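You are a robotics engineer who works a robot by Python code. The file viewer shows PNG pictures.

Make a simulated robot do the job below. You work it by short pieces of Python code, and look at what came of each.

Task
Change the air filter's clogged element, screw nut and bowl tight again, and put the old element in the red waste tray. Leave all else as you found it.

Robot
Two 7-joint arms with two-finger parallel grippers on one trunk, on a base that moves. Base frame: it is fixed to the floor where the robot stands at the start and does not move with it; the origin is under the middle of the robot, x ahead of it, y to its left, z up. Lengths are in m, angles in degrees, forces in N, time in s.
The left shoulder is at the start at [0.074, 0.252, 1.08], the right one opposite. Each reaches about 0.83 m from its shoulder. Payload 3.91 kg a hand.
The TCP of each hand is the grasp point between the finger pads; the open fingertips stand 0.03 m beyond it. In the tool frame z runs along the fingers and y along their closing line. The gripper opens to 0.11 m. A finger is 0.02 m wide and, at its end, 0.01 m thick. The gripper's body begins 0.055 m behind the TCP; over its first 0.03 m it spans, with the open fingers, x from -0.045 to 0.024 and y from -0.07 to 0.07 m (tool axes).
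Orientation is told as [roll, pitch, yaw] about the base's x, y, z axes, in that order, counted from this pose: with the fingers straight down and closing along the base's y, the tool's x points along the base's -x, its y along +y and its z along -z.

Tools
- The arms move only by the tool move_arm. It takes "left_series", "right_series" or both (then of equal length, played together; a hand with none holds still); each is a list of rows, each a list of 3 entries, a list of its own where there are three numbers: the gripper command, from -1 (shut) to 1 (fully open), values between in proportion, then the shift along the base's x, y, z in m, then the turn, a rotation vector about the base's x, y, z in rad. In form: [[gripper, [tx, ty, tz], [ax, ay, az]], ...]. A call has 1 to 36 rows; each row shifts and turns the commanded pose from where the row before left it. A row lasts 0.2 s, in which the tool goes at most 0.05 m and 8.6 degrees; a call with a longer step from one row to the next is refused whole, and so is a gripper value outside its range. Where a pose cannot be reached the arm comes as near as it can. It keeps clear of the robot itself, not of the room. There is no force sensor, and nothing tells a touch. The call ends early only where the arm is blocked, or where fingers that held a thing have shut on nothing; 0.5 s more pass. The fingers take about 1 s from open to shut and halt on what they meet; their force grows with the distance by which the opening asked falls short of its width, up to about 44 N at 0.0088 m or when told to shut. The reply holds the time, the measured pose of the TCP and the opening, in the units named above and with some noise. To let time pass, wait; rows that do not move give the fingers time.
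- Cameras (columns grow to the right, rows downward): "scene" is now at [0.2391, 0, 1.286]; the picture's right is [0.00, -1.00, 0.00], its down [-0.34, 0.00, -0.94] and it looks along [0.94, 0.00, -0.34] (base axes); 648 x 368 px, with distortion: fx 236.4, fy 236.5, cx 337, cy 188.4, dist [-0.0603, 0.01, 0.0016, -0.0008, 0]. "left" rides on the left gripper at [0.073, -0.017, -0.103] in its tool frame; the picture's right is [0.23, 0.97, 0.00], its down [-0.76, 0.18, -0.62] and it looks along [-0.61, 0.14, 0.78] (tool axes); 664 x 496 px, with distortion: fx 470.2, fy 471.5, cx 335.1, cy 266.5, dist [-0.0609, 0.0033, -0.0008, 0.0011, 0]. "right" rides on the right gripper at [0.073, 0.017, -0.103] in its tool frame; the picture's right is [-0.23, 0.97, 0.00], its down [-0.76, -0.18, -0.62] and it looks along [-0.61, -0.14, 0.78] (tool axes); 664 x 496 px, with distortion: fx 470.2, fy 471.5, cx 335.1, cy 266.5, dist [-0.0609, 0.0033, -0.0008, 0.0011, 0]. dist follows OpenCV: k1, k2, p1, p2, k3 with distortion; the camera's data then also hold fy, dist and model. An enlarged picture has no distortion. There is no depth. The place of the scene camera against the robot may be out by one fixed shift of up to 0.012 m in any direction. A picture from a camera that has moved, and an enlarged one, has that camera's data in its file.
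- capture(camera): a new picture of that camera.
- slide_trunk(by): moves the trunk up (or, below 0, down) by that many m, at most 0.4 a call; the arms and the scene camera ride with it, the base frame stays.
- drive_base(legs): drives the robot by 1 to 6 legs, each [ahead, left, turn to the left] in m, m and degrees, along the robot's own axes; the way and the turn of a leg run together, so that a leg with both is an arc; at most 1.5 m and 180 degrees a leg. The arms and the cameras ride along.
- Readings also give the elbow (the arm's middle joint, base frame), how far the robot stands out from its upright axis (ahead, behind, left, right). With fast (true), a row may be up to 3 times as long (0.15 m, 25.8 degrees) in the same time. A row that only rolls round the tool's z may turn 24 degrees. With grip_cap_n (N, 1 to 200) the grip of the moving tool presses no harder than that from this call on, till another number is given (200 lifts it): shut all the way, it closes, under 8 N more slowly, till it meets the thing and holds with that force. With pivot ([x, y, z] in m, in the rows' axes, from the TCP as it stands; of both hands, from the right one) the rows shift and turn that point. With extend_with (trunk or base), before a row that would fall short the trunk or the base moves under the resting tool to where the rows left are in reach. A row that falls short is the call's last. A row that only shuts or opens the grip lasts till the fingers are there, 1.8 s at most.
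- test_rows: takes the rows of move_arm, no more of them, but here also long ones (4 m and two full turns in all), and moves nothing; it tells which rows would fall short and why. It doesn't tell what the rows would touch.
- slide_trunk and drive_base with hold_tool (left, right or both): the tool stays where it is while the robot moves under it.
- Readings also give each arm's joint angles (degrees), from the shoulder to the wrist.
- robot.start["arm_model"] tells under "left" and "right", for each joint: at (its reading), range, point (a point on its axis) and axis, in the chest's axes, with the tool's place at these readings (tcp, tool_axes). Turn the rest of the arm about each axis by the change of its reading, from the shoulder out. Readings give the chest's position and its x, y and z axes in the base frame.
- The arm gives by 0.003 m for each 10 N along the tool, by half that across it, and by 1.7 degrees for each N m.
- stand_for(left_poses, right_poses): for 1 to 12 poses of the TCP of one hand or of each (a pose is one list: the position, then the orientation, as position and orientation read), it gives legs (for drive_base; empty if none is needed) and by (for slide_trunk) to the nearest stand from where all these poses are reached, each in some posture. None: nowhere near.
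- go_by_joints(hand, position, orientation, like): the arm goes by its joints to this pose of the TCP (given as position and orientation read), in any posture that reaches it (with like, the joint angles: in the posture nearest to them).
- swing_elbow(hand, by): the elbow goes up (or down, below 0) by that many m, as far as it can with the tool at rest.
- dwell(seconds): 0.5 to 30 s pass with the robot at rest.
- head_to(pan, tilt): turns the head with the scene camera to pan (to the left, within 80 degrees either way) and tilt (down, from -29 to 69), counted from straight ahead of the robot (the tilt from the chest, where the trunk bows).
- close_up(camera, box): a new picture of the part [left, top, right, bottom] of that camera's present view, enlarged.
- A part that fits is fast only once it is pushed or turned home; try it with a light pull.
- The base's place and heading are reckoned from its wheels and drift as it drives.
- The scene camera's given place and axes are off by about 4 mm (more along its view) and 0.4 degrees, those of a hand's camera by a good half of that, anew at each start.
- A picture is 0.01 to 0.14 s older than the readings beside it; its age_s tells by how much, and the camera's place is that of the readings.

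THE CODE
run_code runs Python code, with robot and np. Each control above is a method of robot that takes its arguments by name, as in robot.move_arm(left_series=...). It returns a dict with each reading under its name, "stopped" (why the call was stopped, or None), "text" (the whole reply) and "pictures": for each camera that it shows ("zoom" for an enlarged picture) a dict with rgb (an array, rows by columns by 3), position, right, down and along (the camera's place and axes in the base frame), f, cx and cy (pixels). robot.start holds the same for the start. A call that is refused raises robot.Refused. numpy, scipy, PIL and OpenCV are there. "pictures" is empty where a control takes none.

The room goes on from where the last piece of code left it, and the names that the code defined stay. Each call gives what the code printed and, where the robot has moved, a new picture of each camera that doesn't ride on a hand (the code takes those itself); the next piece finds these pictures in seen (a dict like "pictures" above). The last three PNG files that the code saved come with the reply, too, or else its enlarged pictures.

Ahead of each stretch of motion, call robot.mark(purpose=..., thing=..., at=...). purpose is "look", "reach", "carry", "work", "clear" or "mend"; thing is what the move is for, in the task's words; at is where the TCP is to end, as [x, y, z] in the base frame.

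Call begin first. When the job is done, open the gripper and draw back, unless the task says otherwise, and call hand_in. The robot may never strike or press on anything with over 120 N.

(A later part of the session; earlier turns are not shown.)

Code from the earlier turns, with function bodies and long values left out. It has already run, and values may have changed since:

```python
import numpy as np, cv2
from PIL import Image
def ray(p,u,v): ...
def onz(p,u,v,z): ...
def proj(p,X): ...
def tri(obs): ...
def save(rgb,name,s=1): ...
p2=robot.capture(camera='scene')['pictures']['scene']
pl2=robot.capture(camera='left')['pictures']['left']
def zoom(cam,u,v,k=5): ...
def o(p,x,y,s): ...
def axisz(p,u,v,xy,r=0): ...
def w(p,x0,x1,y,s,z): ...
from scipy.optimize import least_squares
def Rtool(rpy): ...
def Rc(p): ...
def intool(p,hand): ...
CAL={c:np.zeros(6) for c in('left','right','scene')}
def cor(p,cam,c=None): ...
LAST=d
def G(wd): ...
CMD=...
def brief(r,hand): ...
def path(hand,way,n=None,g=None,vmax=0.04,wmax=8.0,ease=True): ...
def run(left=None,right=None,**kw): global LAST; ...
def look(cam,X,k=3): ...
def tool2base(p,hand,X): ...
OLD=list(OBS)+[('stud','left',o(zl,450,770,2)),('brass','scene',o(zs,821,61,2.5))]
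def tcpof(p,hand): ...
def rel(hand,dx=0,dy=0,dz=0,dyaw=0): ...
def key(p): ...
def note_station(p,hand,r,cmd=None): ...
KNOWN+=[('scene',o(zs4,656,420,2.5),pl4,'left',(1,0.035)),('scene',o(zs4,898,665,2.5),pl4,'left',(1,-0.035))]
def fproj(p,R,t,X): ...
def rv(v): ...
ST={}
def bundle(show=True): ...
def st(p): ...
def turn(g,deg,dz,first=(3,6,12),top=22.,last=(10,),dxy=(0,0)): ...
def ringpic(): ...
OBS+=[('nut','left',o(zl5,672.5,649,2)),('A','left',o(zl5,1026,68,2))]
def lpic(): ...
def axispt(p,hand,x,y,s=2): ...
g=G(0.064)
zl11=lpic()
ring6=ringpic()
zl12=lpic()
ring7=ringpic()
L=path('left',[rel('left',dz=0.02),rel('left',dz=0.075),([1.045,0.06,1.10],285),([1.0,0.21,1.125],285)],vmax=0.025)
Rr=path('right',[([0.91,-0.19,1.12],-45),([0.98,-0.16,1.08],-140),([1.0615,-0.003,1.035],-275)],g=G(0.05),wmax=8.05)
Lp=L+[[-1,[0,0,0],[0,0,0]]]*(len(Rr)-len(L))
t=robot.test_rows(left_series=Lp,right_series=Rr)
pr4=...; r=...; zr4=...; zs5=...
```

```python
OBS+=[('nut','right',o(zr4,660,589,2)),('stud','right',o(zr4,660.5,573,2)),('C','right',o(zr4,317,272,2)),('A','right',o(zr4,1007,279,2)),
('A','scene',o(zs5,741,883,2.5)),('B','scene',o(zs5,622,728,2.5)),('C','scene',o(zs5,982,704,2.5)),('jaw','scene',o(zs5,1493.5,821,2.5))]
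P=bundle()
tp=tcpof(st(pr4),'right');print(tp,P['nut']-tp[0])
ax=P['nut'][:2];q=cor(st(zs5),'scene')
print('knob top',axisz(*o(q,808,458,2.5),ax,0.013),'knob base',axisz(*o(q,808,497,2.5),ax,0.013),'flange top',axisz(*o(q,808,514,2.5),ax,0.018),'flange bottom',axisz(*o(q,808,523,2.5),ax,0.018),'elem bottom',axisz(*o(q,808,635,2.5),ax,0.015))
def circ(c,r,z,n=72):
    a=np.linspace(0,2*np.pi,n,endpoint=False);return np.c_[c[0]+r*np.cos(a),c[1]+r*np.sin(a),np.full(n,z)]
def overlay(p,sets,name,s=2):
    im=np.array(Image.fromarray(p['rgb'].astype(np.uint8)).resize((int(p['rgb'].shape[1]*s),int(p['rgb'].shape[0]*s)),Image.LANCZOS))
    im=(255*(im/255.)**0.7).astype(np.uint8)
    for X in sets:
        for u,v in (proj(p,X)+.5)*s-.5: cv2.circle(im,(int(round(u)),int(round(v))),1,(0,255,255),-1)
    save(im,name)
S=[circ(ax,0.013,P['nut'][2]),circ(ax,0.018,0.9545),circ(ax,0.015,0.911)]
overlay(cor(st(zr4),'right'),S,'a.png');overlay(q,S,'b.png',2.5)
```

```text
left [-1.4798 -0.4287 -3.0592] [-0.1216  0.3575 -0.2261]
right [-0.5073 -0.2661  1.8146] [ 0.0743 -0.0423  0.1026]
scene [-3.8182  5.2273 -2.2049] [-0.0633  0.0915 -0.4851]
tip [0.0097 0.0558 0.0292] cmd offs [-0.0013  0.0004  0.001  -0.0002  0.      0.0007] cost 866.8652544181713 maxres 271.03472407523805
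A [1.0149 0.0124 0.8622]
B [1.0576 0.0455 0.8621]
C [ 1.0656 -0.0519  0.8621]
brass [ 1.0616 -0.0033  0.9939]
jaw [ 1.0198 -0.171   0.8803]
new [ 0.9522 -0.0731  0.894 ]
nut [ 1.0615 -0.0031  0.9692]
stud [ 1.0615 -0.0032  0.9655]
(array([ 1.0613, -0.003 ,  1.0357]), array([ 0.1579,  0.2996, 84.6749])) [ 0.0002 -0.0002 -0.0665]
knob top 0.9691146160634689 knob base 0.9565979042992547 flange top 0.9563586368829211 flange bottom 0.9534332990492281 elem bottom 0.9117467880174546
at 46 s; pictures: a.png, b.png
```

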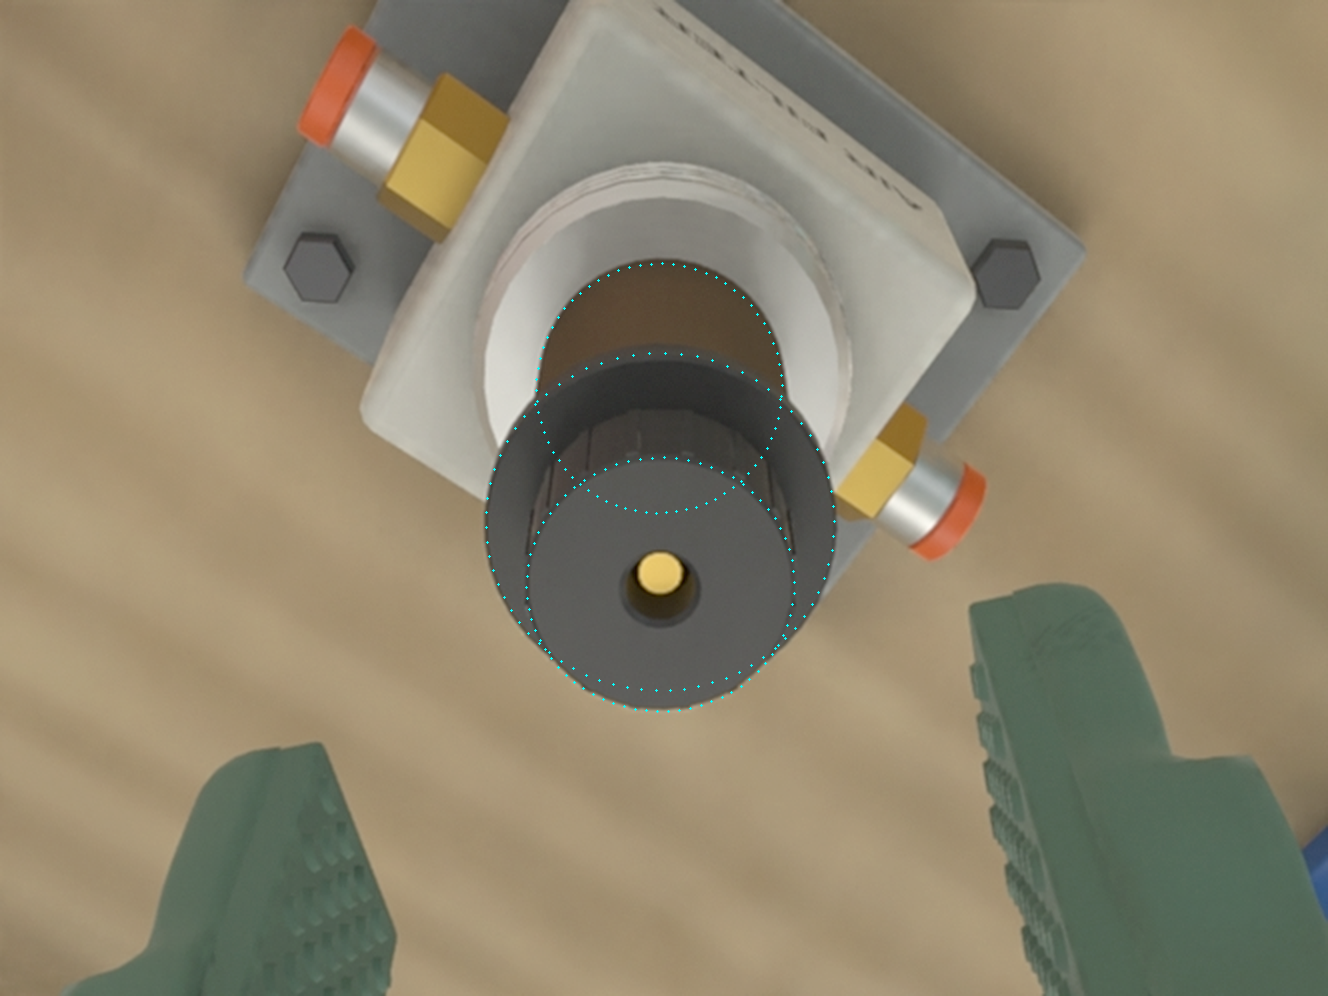

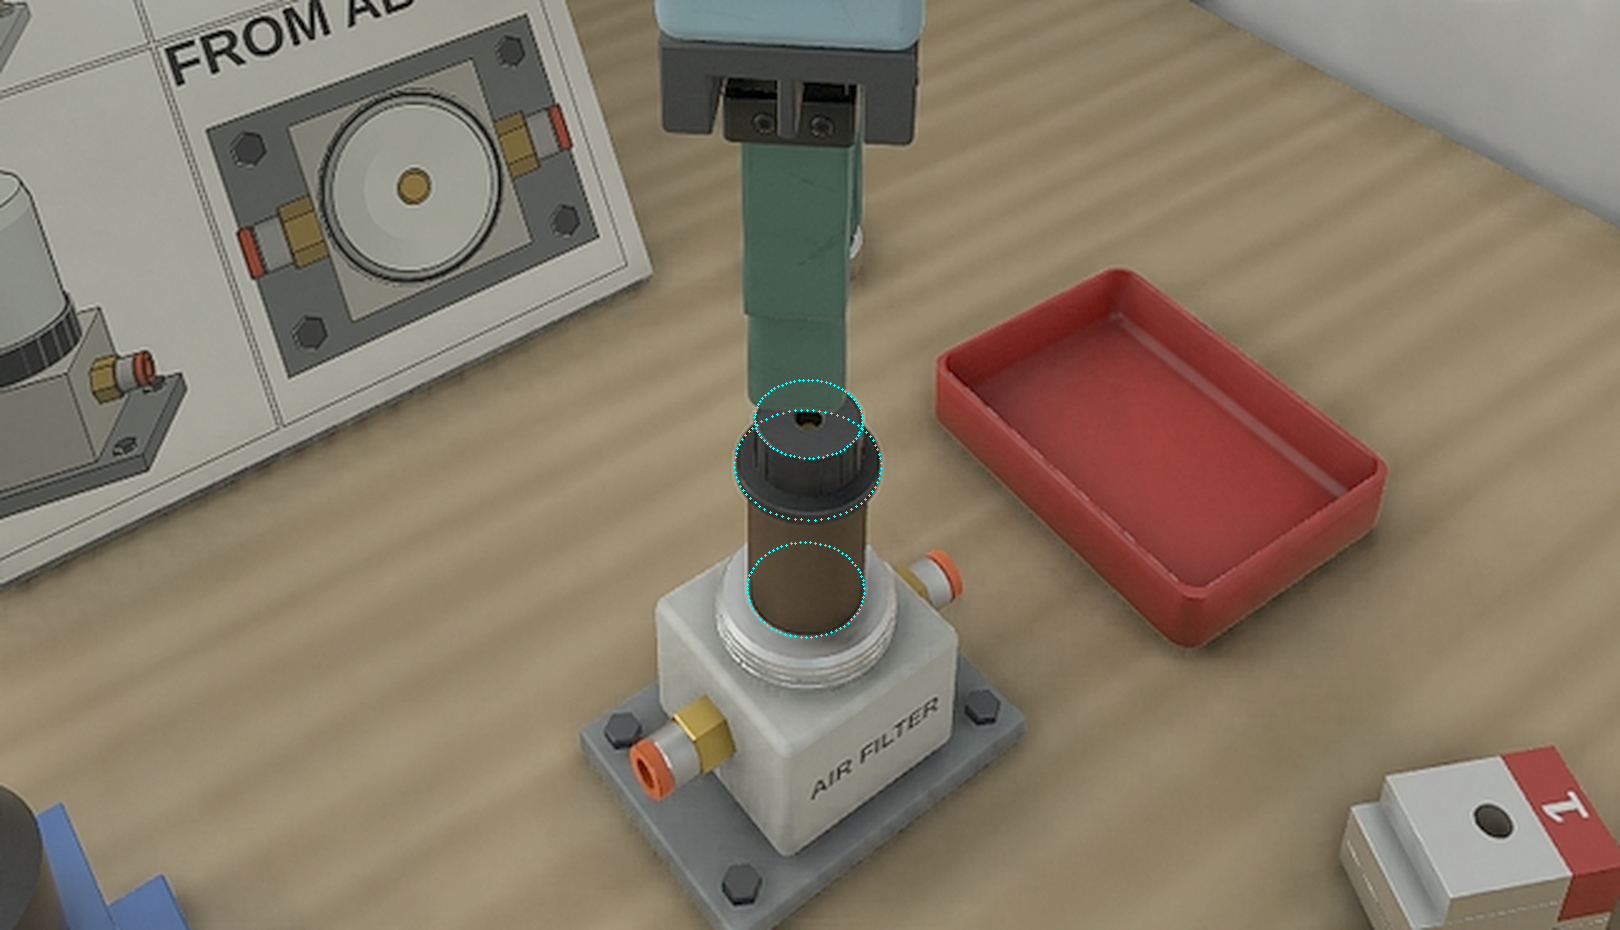

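```python
for i,(n,c,(p,u,v)) in enumerate(OBS+OLD):
    e=proj(cor(st(p),c),P[n])[0]-[u,v]
    if np.abs(e).max()>1.2: print(i,n,c,e)
for k,v in ST.items(): print(k,v*1000)
```

```text
21 C right [  94.6424 -179.8995]
22 A right [-2.7994  0.5778]
28 A left [-0.3442 -1.3995]
35 C left [1.3413 0.9919]
40 stud left [ 0.4848 -1.4128]
(np.float64(0.7531), np.float64(-0.0012), np.float64(1.2734), np.float64(0.8917), np.float64(-0.0007), np.float64(-0.4527)) [-0.1694 -0.0273  0.3347  0.0127  0.0414 -0.0937]
(np.float64(1.0016), np.float64(0.0426), np.float64(1.1474), np.float64(0.4993), np.float64(-0.3734), np.float64(-0.7819)) [ 0.2891 -1.123   1.2295 -0.6198  0.6529  0.6032]
(np.float64(0.7696), np.float64(-0.1493), np.float64(1.2764), np.float64(0.608), np.float64(-0.141), np.float64(-0.7813)) [ 0.2     0.3872 -0.0502  0.2496 -0.7222  0.0796]
(np.float64(1.0016), np.float64(0.0407), np.float64(1.0567), np.float64(0.4982), np.float64(-0.3733), np.float64(-0.7826)) [-0.0158  0.6369 -0.4793  0.2204 -0.0053 -0.0538]
(np.float64(0.7527), np.float64(-0.0013), np.float64(1.2747), np.float64(0.8917), np.float64(-0.0007), np.float64(-0.4525)) [ 0.2767  0.2861 -0.4954 -0.3758 -0.2795  0.4177]
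(np.float64(0.7559), np.float64(-0.0012), np.float64(1.2732), np.float64(0.8907), np.float64(-0.0007), np.float64(-0.4546)) [-0.6076 -0.3475  0.3194  0.2484  1.2886  0.1509]
(np.float64(0.8854), np.float64(0.1368), np.float64(1.2787), np.float64(0.6046), np.float64(0.1412), np.float64(-0.7839)) [-0.1606 -2.9344 -1.9842  0.3356 -0.7843  2.6871]
(np.float64(0.7729), np.float64(-0.1492), np.float64(1.2763), np.float64(0.6055), np.float64(-0.1414), np.float64(-0.7832)) [-0.837   0.0359  0.7267 -0.5445 -0.219   1.1878]
(np.float64(1.0245), np.float64(-0.0672), np.float64(1.0577), np.float64(0.308), np.float64(0.543), np.float64(-0.7812)) [ 0.0252 -0.8703 -1.0236  0.2847  0.2817 -0.2964]
(np.float64(1.0382), np.float64(-0.0752), np.float64(1.1392), np.float64(0.194), np.float64(0.5881), np.float64(-0.7852)) [-0.3252  1.5347 -0.0944 -0.4858  0.7777 -1.7575]
(np.float64(0.7529), np.float64(-0.0012), np.float64(1.2743), np.float64(0.8917), np.float64(-0.0007), np.float64(-0.4527)) [-0.0089 -0.1203  0.0224  0.0212 -0.0307 -0.2891]
at 46 s; pictures: none, as the robot has not moved
```

```python
del OBS[21]
P=bundle();tp=tcpof(st(pr4),'right');dd=P['nut']-tp[0];print(tp,dd)
if np.abs(dd[:2]).max()<0.0015 and abs(dd[2]+0.0665)<0.0015:
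    robot.mark(purpose='reach',thing='nut',at=[1.0615,-0.003,0.988])
    r=run(right=path('right',[rel('right',dd[0],dd[1],dd[2]+0.0188,-10)],vmax=0.016,g=G(0.038)))
    RBOX=[130,20,530,319]
    def rpic(): return robot.close_up(camera='right',box=RBOX)['pictures']['zoom']
    def nutpic(): return robot.close_up(camera='scene',box=[285,240,393,301])['pictures']['zoom']
    zr5=rpic();note_station(zr5,'right',r,CMD['right']['p']);n0=nutpic()
    print(tcpof(zr5,'right'))
    overlay(zr5,[],'a.png');overlay(n0,[],'b.png')
```

```text
left [-1.2032 -0.6263 -2.5001] [-0.0656  0.2527 -0.1353]
right [-0.2053 -0.9248  2.6416] [-0.0042 -0.1115 -0.0915]
scene [-4.6436  3.9631 -2.1116] [-0.2672  0.2408 -0.4084]
tip [0.0097 0.0557 0.0298] cmd offs [-0.0012  0.0003  0.0011 -0.0002  0.0002  0.0001] cost 31.74734692463288 maxres 2.0647140151986174
A [1.0151 0.0126 0.8609]
B [1.0579 0.0456 0.8608]
C [ 1.0652 -0.0523  0.861 ]
brass [ 1.0616 -0.0034  0.9936]
jaw [ 1.0194 -0.1714  0.8793]
new [ 0.9524 -0.0733  0.892 ]
nut [ 1.0616 -0.0032  0.9687]
stud [ 1.0616 -0.0033  0.9651]
(array([ 1.0613, -0.0028,  1.0351]), array([ 0.0781,  0.2649, 84.7833])) [ 0.0002 -0.0005 -0.0664]
t 47.0 right [1.0608, -0.0038, 0.988] [0.2, 0.0, 74.9] w 0.0378 q [150.5, 4.4, -117.4, 75.6, -54.3, 76.5, 164.6] | cmd [ 1.0617 -0.0035  0.9874] -285.0 stopped None
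  EXTRA {"right joints allow a turn about the tool's z of": [20.0, -340.0]}
(array([ 1.0626, -0.0037,  0.9881]), array([ 0.1256,  0.0586, 74.8625]))
at 47 s; pictures: scene, a.png, b.png
```

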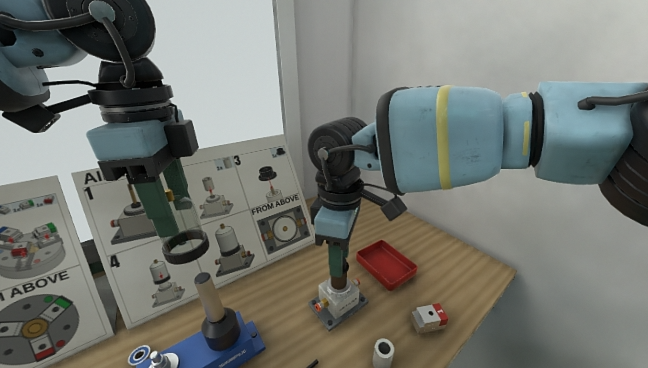

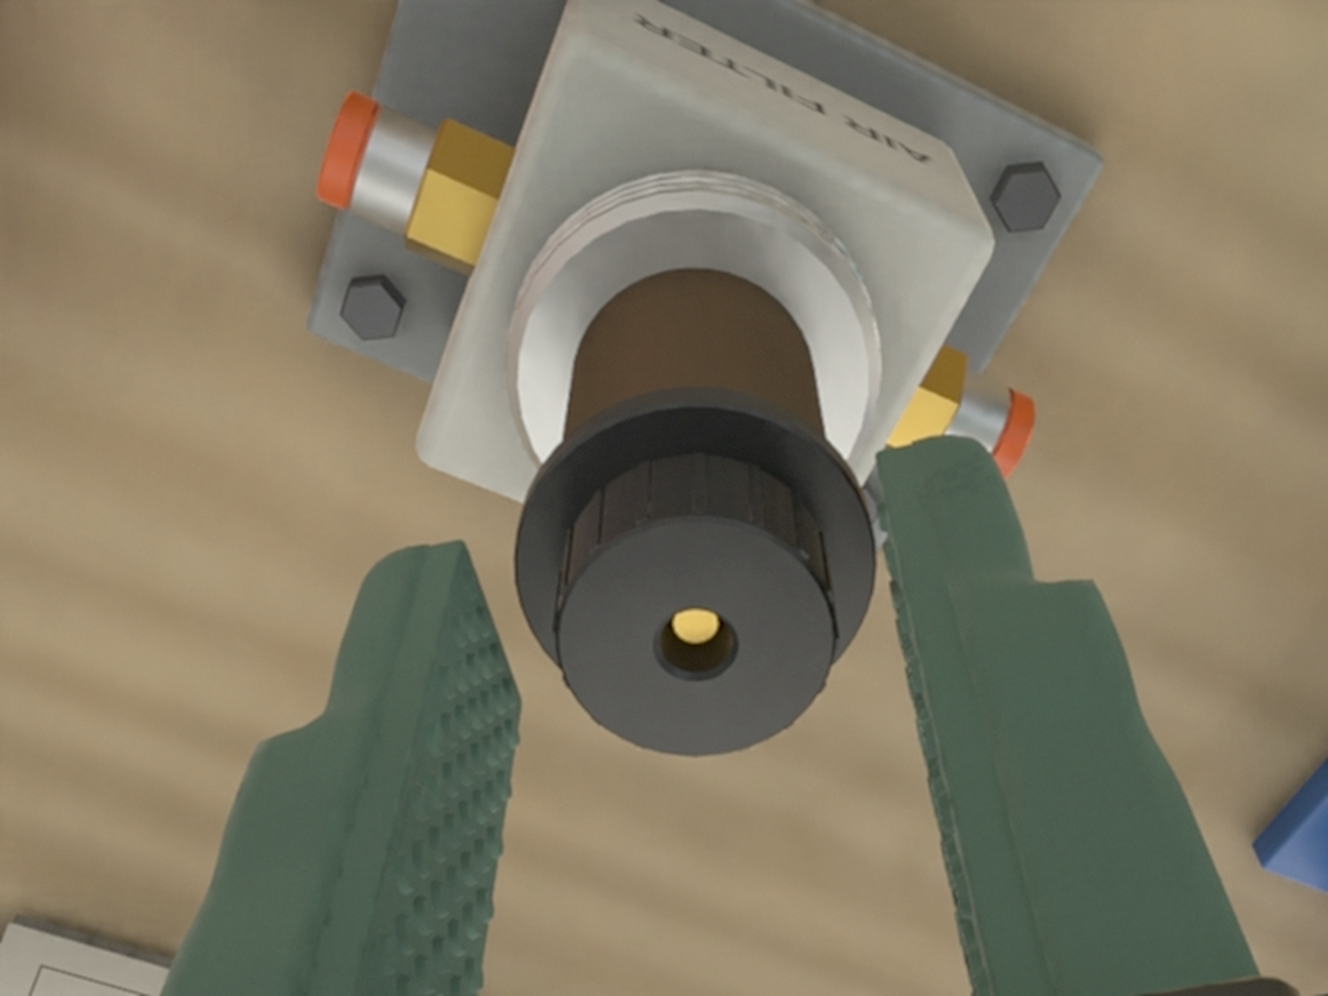

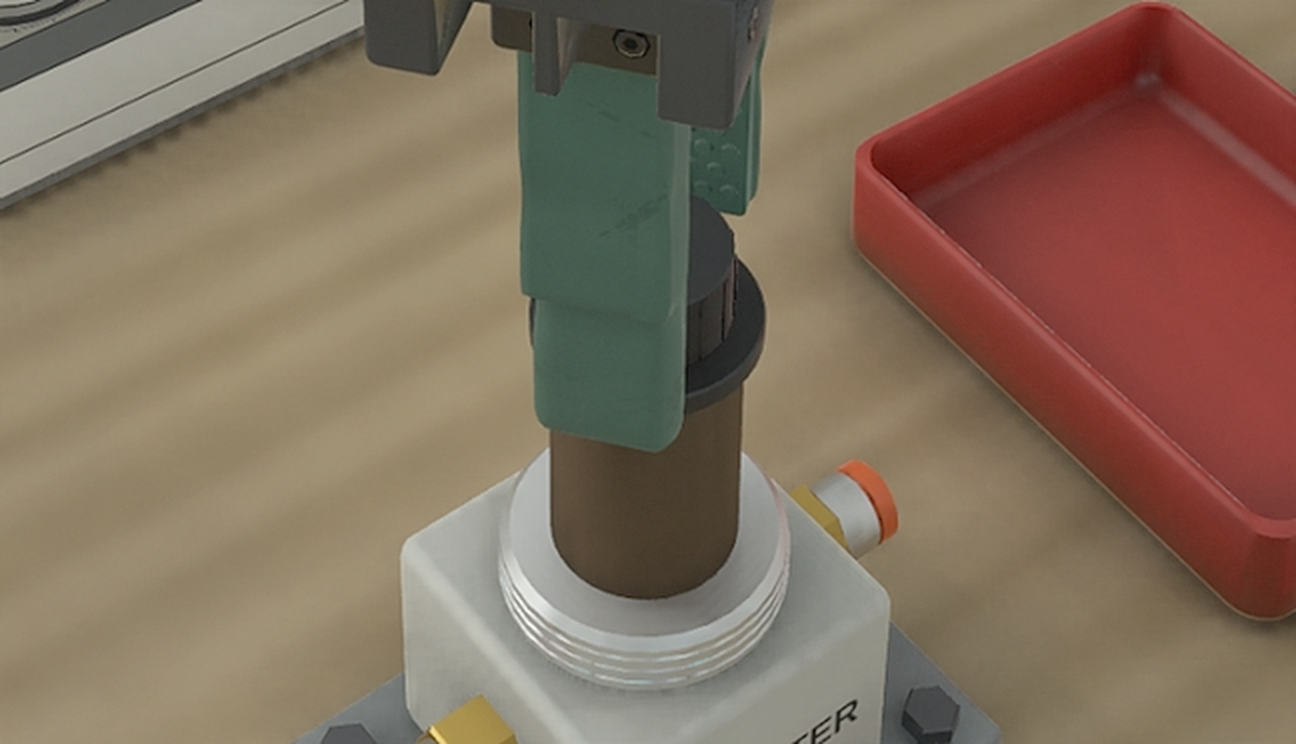

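```python
OBS+=[('nut','right',o(zr5,696,645,2)),('stud','right',o(zr5,696,625,2)),('A','right',o(zr5,1027,200,2)),('C','scene',o(n0,931,709,2))]
KNOWN+=[('scene',o(n0,745,215,2),zr5,'right',(1,-0.0189))]
P=bundle();tp=tcpof(st(zr5),'right');dd=P['nut']-tp[0];print(tp,dd, axispt(zr5,'right',696,645),axispt(zr5,'right',696,625))
if np.abs(dd[:2]).max()<0.001 and abs(dd[2]+0.019)<0.001:
    robot.mark(purpose='work',thing='nut',at=[1.0615,-0.003,0.99])
    r=run(right=[[G(0.033),[float(dd[0]),float(dd[1]),0],[0,0,0]],[-1,[0,0,0],[0,0,0]]]+turn(-1,335,0.002,first=(2,4,8,14),last=(12,5)))
    zr6=rpic();n1=nutpic()
    print(tcpof(zr6,'right'))
    overlay(zr6,[],'a.png');overlay(n1,[],'b.png')
```

```text
left [-1.1943 -0.6198 -2.5019] [-0.0637  0.2538 -0.1459]
right [-0.2207 -0.9708  2.6962] [-0.0246 -0.1034 -0.091 ]
scene [-4.7995  3.9815 -2.1185] [-0.2772  0.2375 -0.4347]
tip [0.0097 0.0557 0.0297] cmd offs [-0.0012  0.0004  0.0011  0.     -0.0001  0.0004] cost 34.0897967219786 maxres 1.9333351101652565
A [1.015  0.0126 0.8608]
B [1.0579 0.0457 0.8607]
C [ 1.0652 -0.0522  0.8609]
brass [ 1.0616 -0.0033  0.9935]
jaw [ 1.0194 -0.1713  0.8793]
new [ 0.9524 -0.0733  0.892 ]
nut [ 1.0616 -0.0031  0.9686]
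stud [ 1.0616 -0.0032  0.9651]
(array([ 1.062 , -0.0039,  0.988 ]), array([ 0.1301,  0.0509, 74.8566])) [-0.0004  0.0008 -0.0194] [-0.1448  0.6585 18.5358] [-0.1479  0.6731 22.0434]
t 52.2 right [1.0623, -0.0039, 0.9894] [0.1, 0.0, 49.9] w 0.0247 q [131.2, 8.6, -87.4, 75.5, -81.2, 96.4, -162.3] | cmd [ 1.0613 -0.0027  0.9894] 50.0 stopped None
  EXTRA {"right joints allow a turn about the tool's z of": [360.0, -10.0]}
(array([ 1.0617, -0.004 ,  0.9902]), array([ 0.0616,  0.0396, 49.9146]))
at 52 s; pictures: scene, a.png, b.png
```

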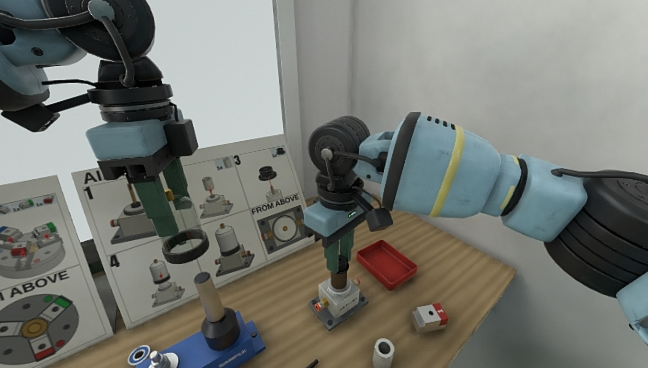

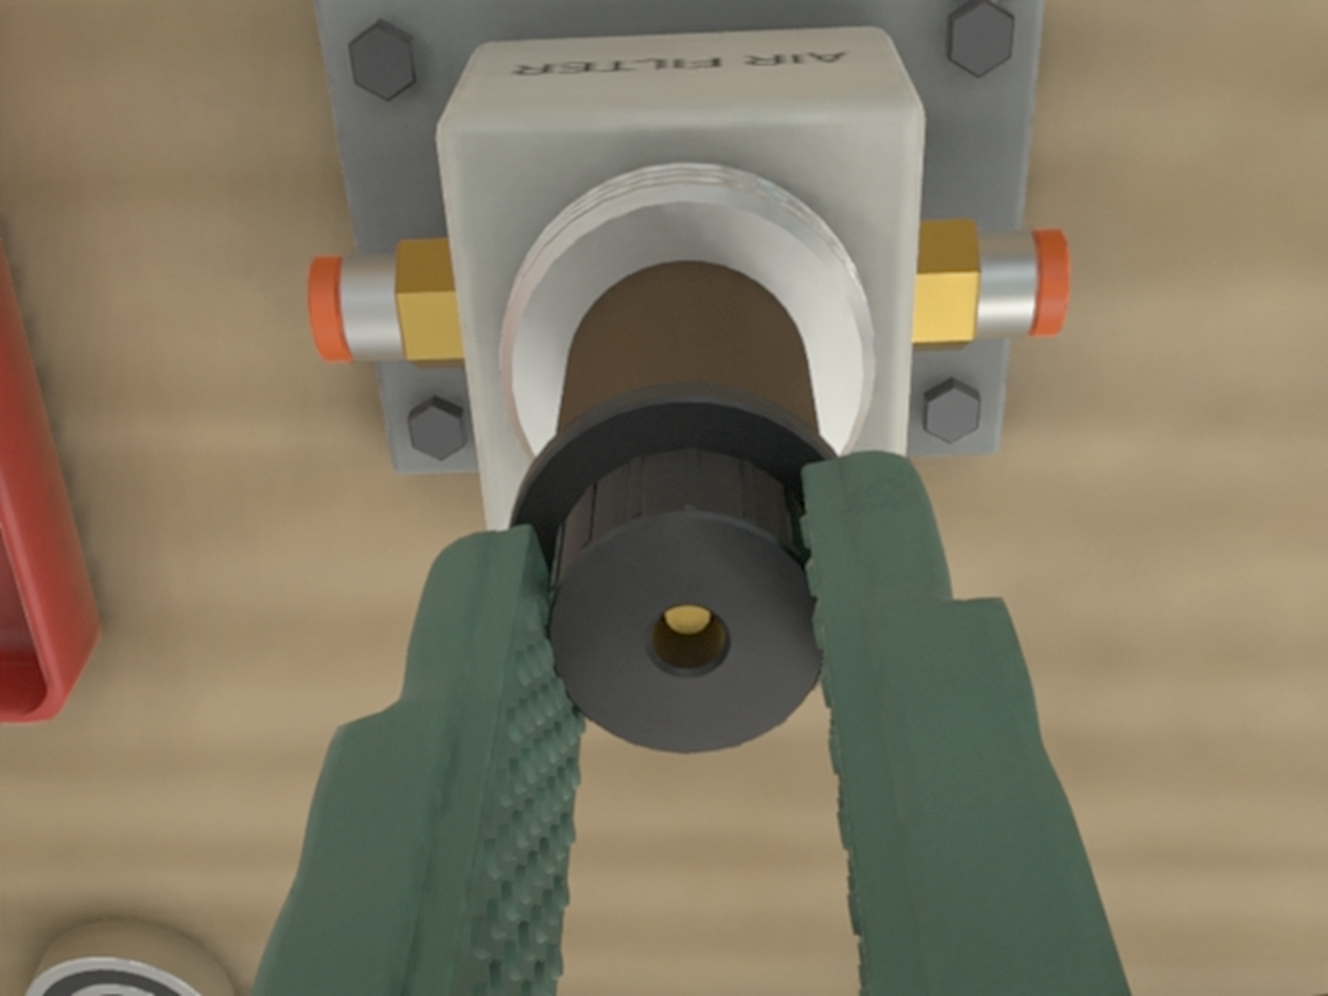

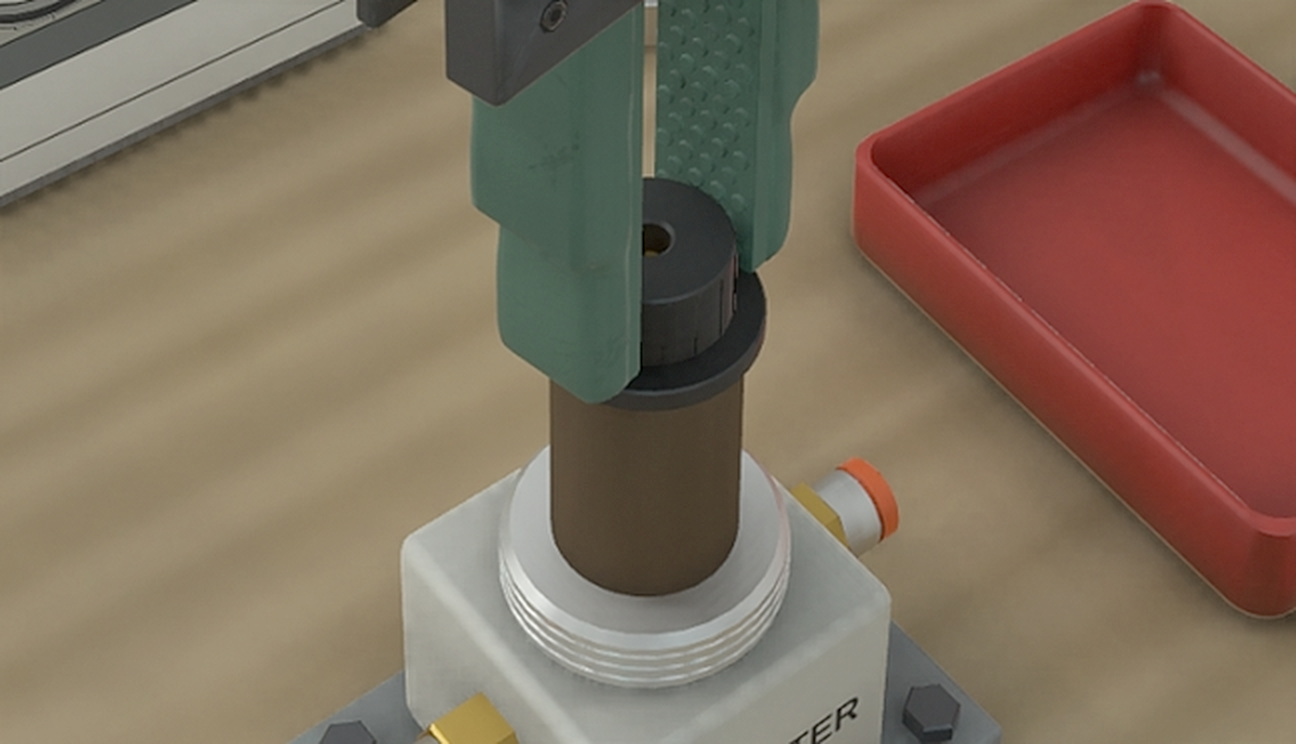

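```python
from scipy.ndimage import map_coordinates, gaussian_filter1d
def edge_v(p,u0,u1,v0,v1,sign,ch=None):
    im=p['rgb'].astype(float);im=im.mean(2) if ch is None else im[...,ch]
    pr_=im[v0:v1,u0:u1].mean(1);gr=gaussian_filter1d(pr_,0.8,order=1)*sign;i=int(np.argmax(gr[1:-1]))+1
    return v0+i+0.5*(gr[i-1]-gr[i+1])/(gr[i-1]-2*gr[i]+gr[i+1])
def rimz(p,hand,u,v,rad):
    oo,d=ray(cor(intool(p,hand),hand),u,v);dh=np.linalg.norm(d[:2]);return (oo[2]+d[2]/dh*(np.linalg.norm(oo[:2])-rad))*1000
def handz(p): 
    v=edge_v(p,339,350,105,150,-1);return rimz(p,'right',344,v,0.015)
print(handz(zr5),handz(zr6))
gn=G(0.036);NUT_TURN=335;bias=0.00107;HZ=[handz(zr6)]
def nut_stroke():
    global bias,NUT_TURN,zr7,n2
    r=run(right=[[gn,[0,0,0],[0,0,0]]]+turn(gn,-336,-bias,first=(12,),top=23.9,last=(12,))+[[-1,[0,0,0],[0,0,0]]]+turn(-1,336,0.00093+0.0015,first=(8,16),top=23,last=(12,)))
    bias=0.0015;NUT_TURN+=336
    zr7=rpic();n2=nutpic();HZ.append(handz(zr7));print('turned',NUT_TURN,'height',np.round(HZ,2))
    return r
r=nut_stroke()
overlay(zr7,[],'a.png');overlay(n2,[],'b.png')
```

```text
75.9823559329137 78.59382996321541
t 60.4 right [1.0619, -0.0027, 0.9889] [-0.2, -0.3, 49.8] w 0.0245 q [131.7, 8.6, -88.3, 75.7, -80.7, 95.6, -162.2] | cmd [ 1.0613 -0.0027  0.9908] 50.0 stopped None
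  EXTRA {"right joints allow a turn about the tool's z of": [360.0, -10.0]}
turned 671 height [78.59 81.34]
at 60 s; pictures: scene, a.png, b.png
```

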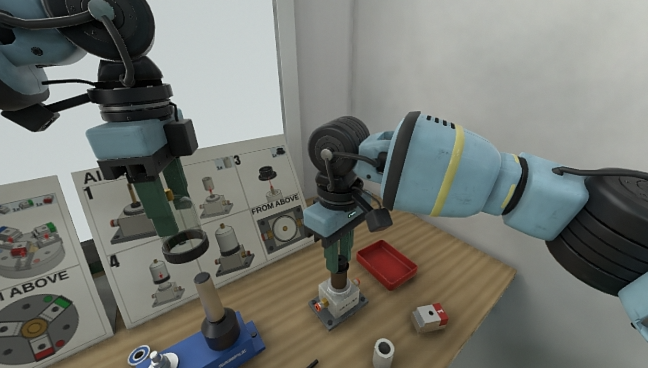

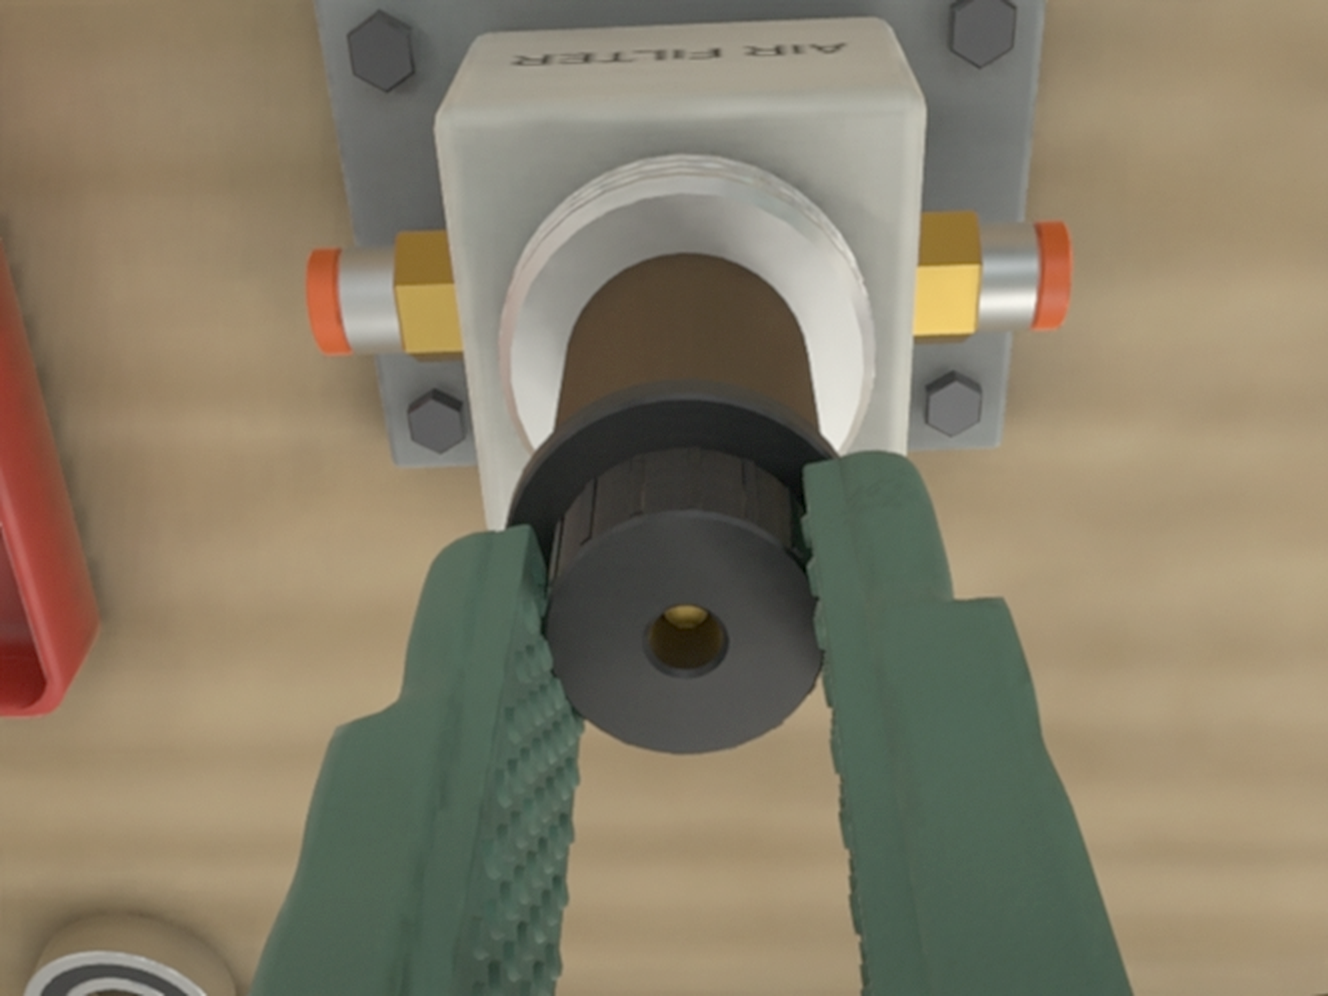

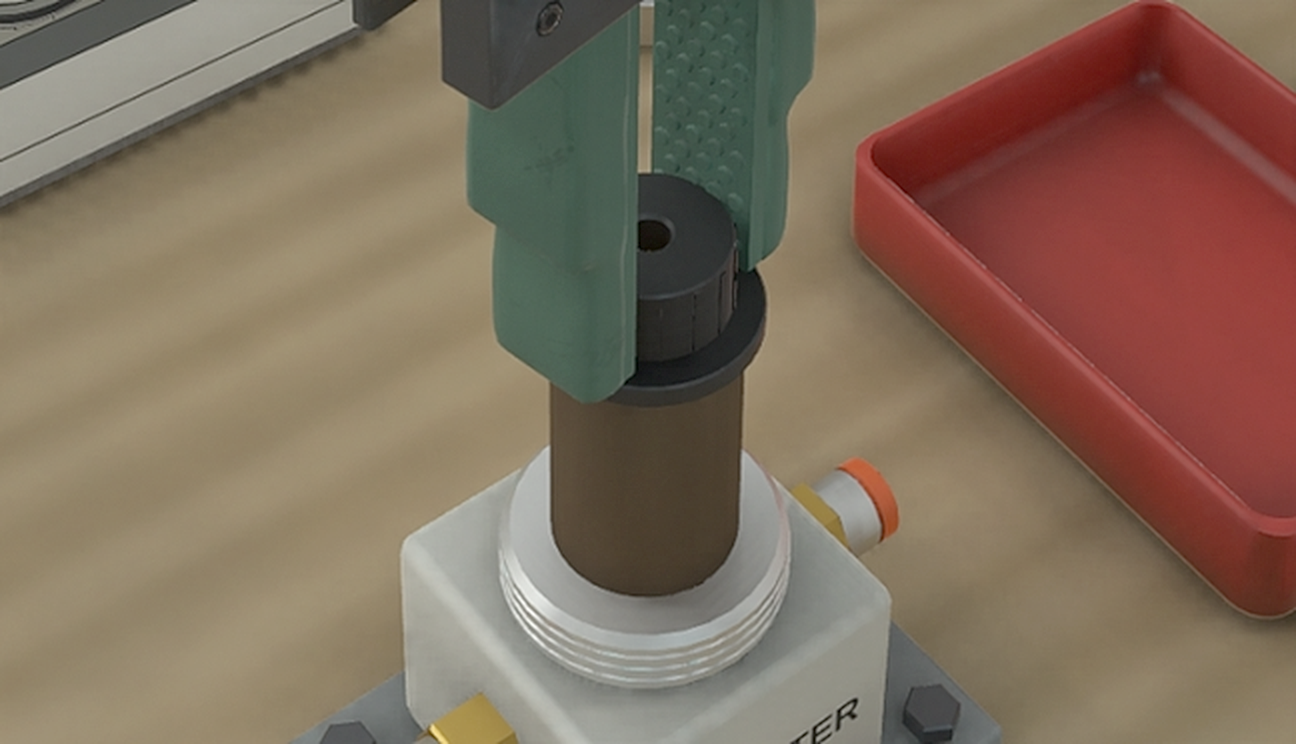

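```python
P['D']=P['B']+P['C']-P['A']
def pnp(p,hand,pts,s=2):
    def f(x):
        R=rv(x[3:])@Rc(p);t=p['position']+x[:3];R2=R@rv(CAL[hand][3:]);t2=t+R@CAL[hand][:3]
        return np.r_[np.concatenate([(fproj(p,R2,t2,P[n] if isinstance(n,str) else np.array(n))-((np.array(uv)+.5)/s-.5))/0.5 for n,uv in pts]),x[:3]/0.0009,x[3:]/0.0012]
    x=least_squares(f,np.zeros(6),x_scale=1e-3).x;ST[key(p)]=x;return tcpof(st(p),hand)
print(pnp(zr5,'right',[('A',(1027,200)),('D',(371,312)),('stud',(696,625))]))
print(pnp(zr6,'right',[('A',(981,42)),('C',(382,65)),('B',(952,415)),('D',(436,433)),('stud',(687,615))]))
print(pnp(zr7,'right',[('A',(983,33)),('C',(380,57)),('B',(954,408)),('D',(435,426)),('stud',(685,609.5))]))
def nutz(n):
    a=edge_v(n,323,333,165,212,1,0);b=edge_v(n,318,328,288,306,1)
    q=cor(n,'scene');return (axisz(q,328,a,ax,0.018)-axisz(q,323,b,ax,0.015))*1000
print(nutz(n1),nutz(n2))
```

```text
(array([ 1.062 , -0.004 ,  0.9881]), array([ 0.1342,  0.0641, 74.8197]))
(array([ 1.0614, -0.0033,  0.9893]), array([ 0.0935,  0.0695, 49.4624]))
(array([ 1.062 , -0.0026,  0.9886]), array([-0.0355, -0.0814, 49.3258]))
46.86293140216213 47.71689539753421
at 60 s; pictures: none, as the robot has not moved
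```

```python
NZ=[nutz(n1),nutz(n2)]
def nut_stroke(deg=336):
    global bias,NUT_TURN,zr7,n2,zr8
    r=run(right=[[gn,[0,0,0],[0,0,0]]]+turn(gn,-deg,-bias,first=(12,),top=23.9,last=(12,)))
    zr8=rpic();print(tcpof(zr8,'right'))
    err=(np.array(r['right_position'])+tcpof(zr8,'right')[0])/2-CMD['right']['p'];print('err',err)
    if np.abs(err).max()>0.002: return r
    r=run(right=[[-1,[0,0,0],[0,0,0]]]+turn(-1,deg,deg/360e3+0.0015,first=(8,16),top=23,last=(12,)))
    bias=0.0015;NUT_TURN+=deg
    zr7=rpic();n2=nutpic();NZ.append(nutz(n2));print('turned',NUT_TURN,'height',np.round(NZ,2),tcpof(zr7,'right'))
    return r
r=nut_stroke()
overlay(zr8,[],'c.png',1);overlay(zr7,[],'a.png');overlay(n2,[],'b.png')
```

```text
t 64.7 right [1.0602, -0.0024, 0.9892] [0.1, -0.1, 73.4] w 0.0356 q [150.6, 4.3, -117.3, 75.5, -54.2, 76.6, 166.1] | cmd [ 1.0613 -0.0027  0.9893] -286.0 stopped None
  EXTRA {"right joints allow a turn about the tool's z of": [20.0, -340.0]}
(array([ 1.0611, -0.0031,  0.9897]), array([ 0.1111, -0.0783, 73.4764]))
err [-0.0007 -0.      0.0002]
t 68.9 right [1.0615, -0.0024, 0.9893] [0.1, -0.1, 49.8] w 0.0247 q [131.9, 8.6, -87.8, 75.5, -80.7, 96.2, -162.2] | cmd [ 1.0613 -0.0027  0.9917] 50.0 stopped None
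  EXTRA {"right joints allow a turn about the tool's z of": [360.0, -10.0]}
turned 1007 height [46.86 47.72 48.71] (array([ 1.0619, -0.0033,  0.9917]), array([ 0.0778, -0.1047, 49.7487]))
at 69 s; pictures: scene, c.png, a.png, b.png
```

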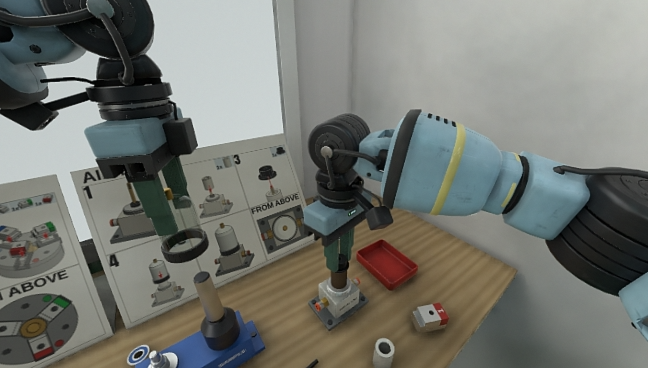

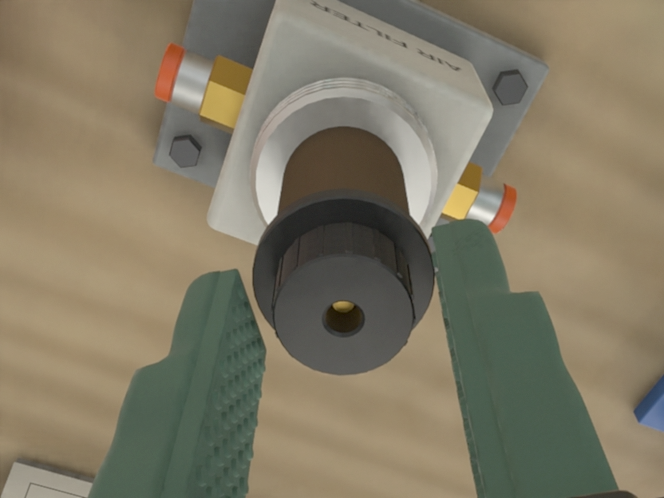

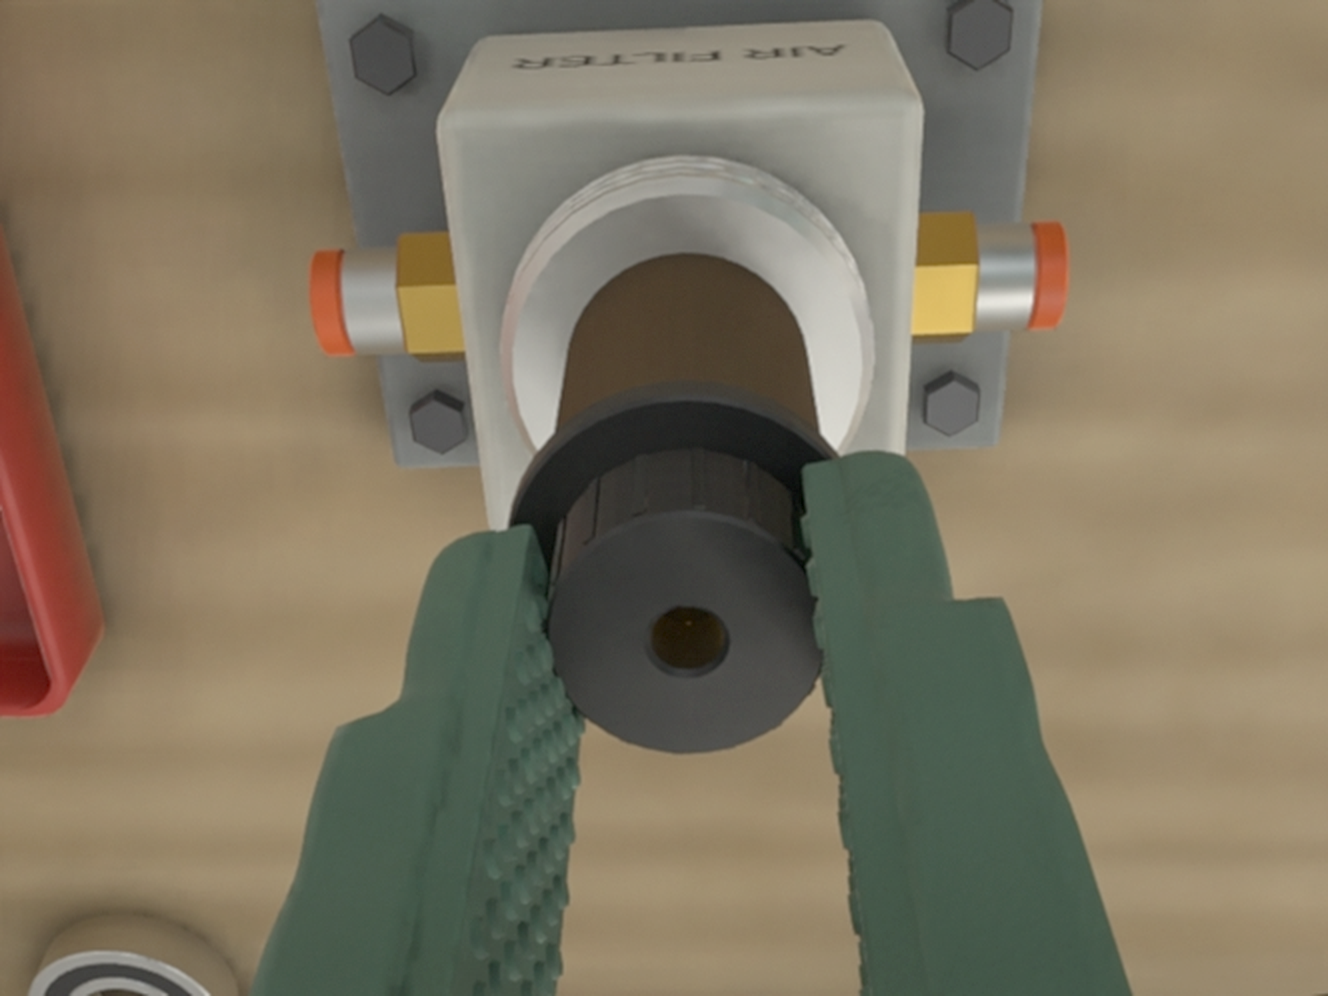

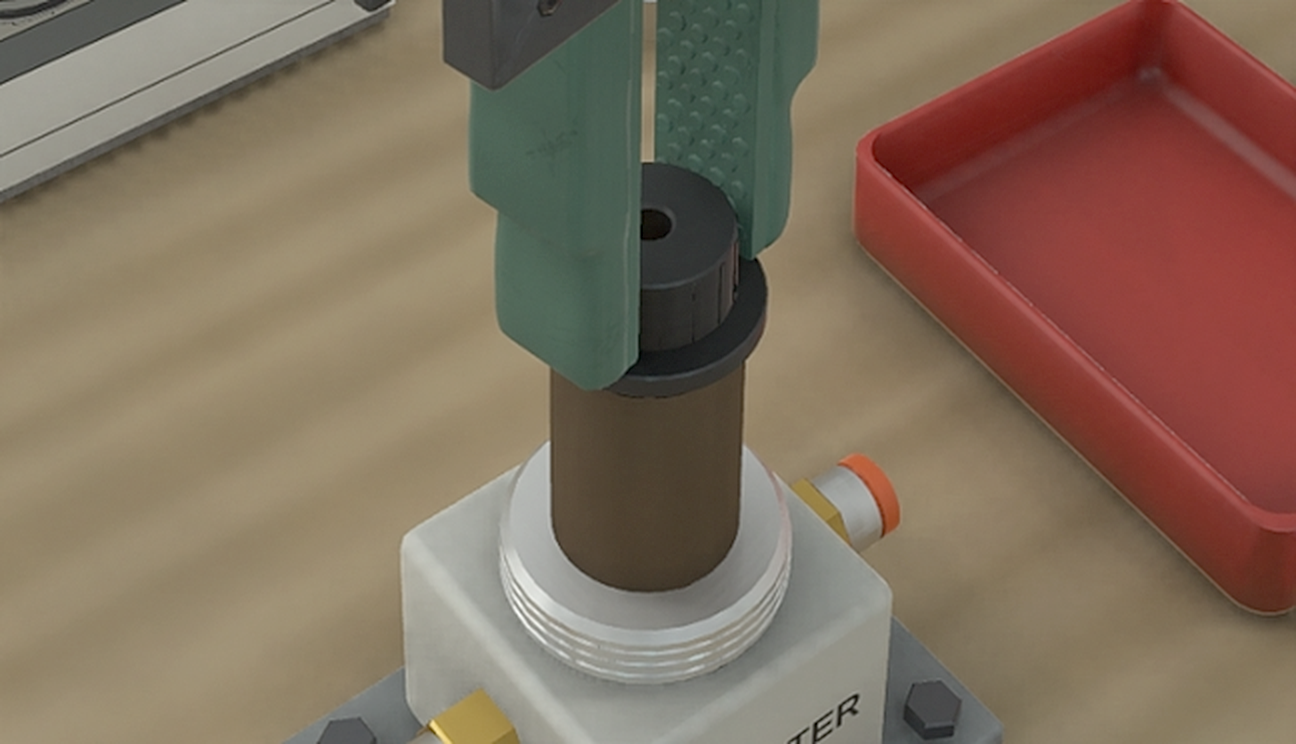

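```python
def shift(a,b,box,m=40):
    l,t,rr,bt=box;A=a['rgb'].astype(np.float32)[t:bt,l:rr];B=b['rgb'].astype(np.float32)[max(t-m,0):bt+m,l-8:rr+8]
    c=cv2.matchTemplate(B,A,cv2.TM_CCOEFF_NORMED);j,i=np.unravel_index(c.argmax(),c.shape)
    sub=lambda x,y,z:0.5*(x-z)/(x-2*y+z)
    return i-8+sub(*c[j,i-1:i+2]),j+max(t-m,0)-t+sub(*c[j-1:j+2,i]),c.max()
def nutz(n):
    a=shift(n1,n,(322,84,366,140));b=shift(n1,n,(260,290,390,345),15)
    q=cor(n1,'scene');return 0.93+(axisz(q,328,119+a[1]-b[1],ax)-axisz(q,328,119,ax))*1000
NZ=[nutz(n2)];print(NZ)
for k in range(3):
    r=nut_stroke()
    if r['stopped'] or len(NZ)<k+2 or abs(NZ[-1]-NZ[-2]-0.93)>0.55: break
overlay(zr7,[],'a.png');overlay(n2,[],'b.png')
```

```text
[np.float64(3.031754857827931)]
t 72.9 right [1.0618, -0.0024, 0.9896] [0.0, 0.2, 73.5] w 0.0358 q [150.0, 4.5, -116.0, 75.3, -55.5, 77.6, 166.6] | cmd [ 1.0613 -0.0027  0.9902] -286.0 stopped None
  EXTRA {"right joints allow a turn about the tool's z of": [20.0, -340.0]}
(array([ 1.0636, -0.0024,  0.9914]), array([-0.1933,  0.1584, 73.4415]))
err [0.0014 0.0003 0.0003]
t 77.2 right [1.0617, -0.0027, 0.9938] [-0.1, 0.0, 49.7] w 0.0244 q [131.1, 8.4, -86.4, 75.2, -81.7, 97.4, -162.2] | cmd [ 1.0613 -0.0027  0.9926] 50.0 stopped None
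  EXTRA {"right joints allow a turn about the tool's z of": [360.0, -10.0]}
turned 1343 height [3.03 6.09] (array([ 1.0622, -0.0033,  0.9942]), array([-0.015 ,  0.1347, 49.7577]))
at 77 s; pictures: scene, a.png, b.png
```

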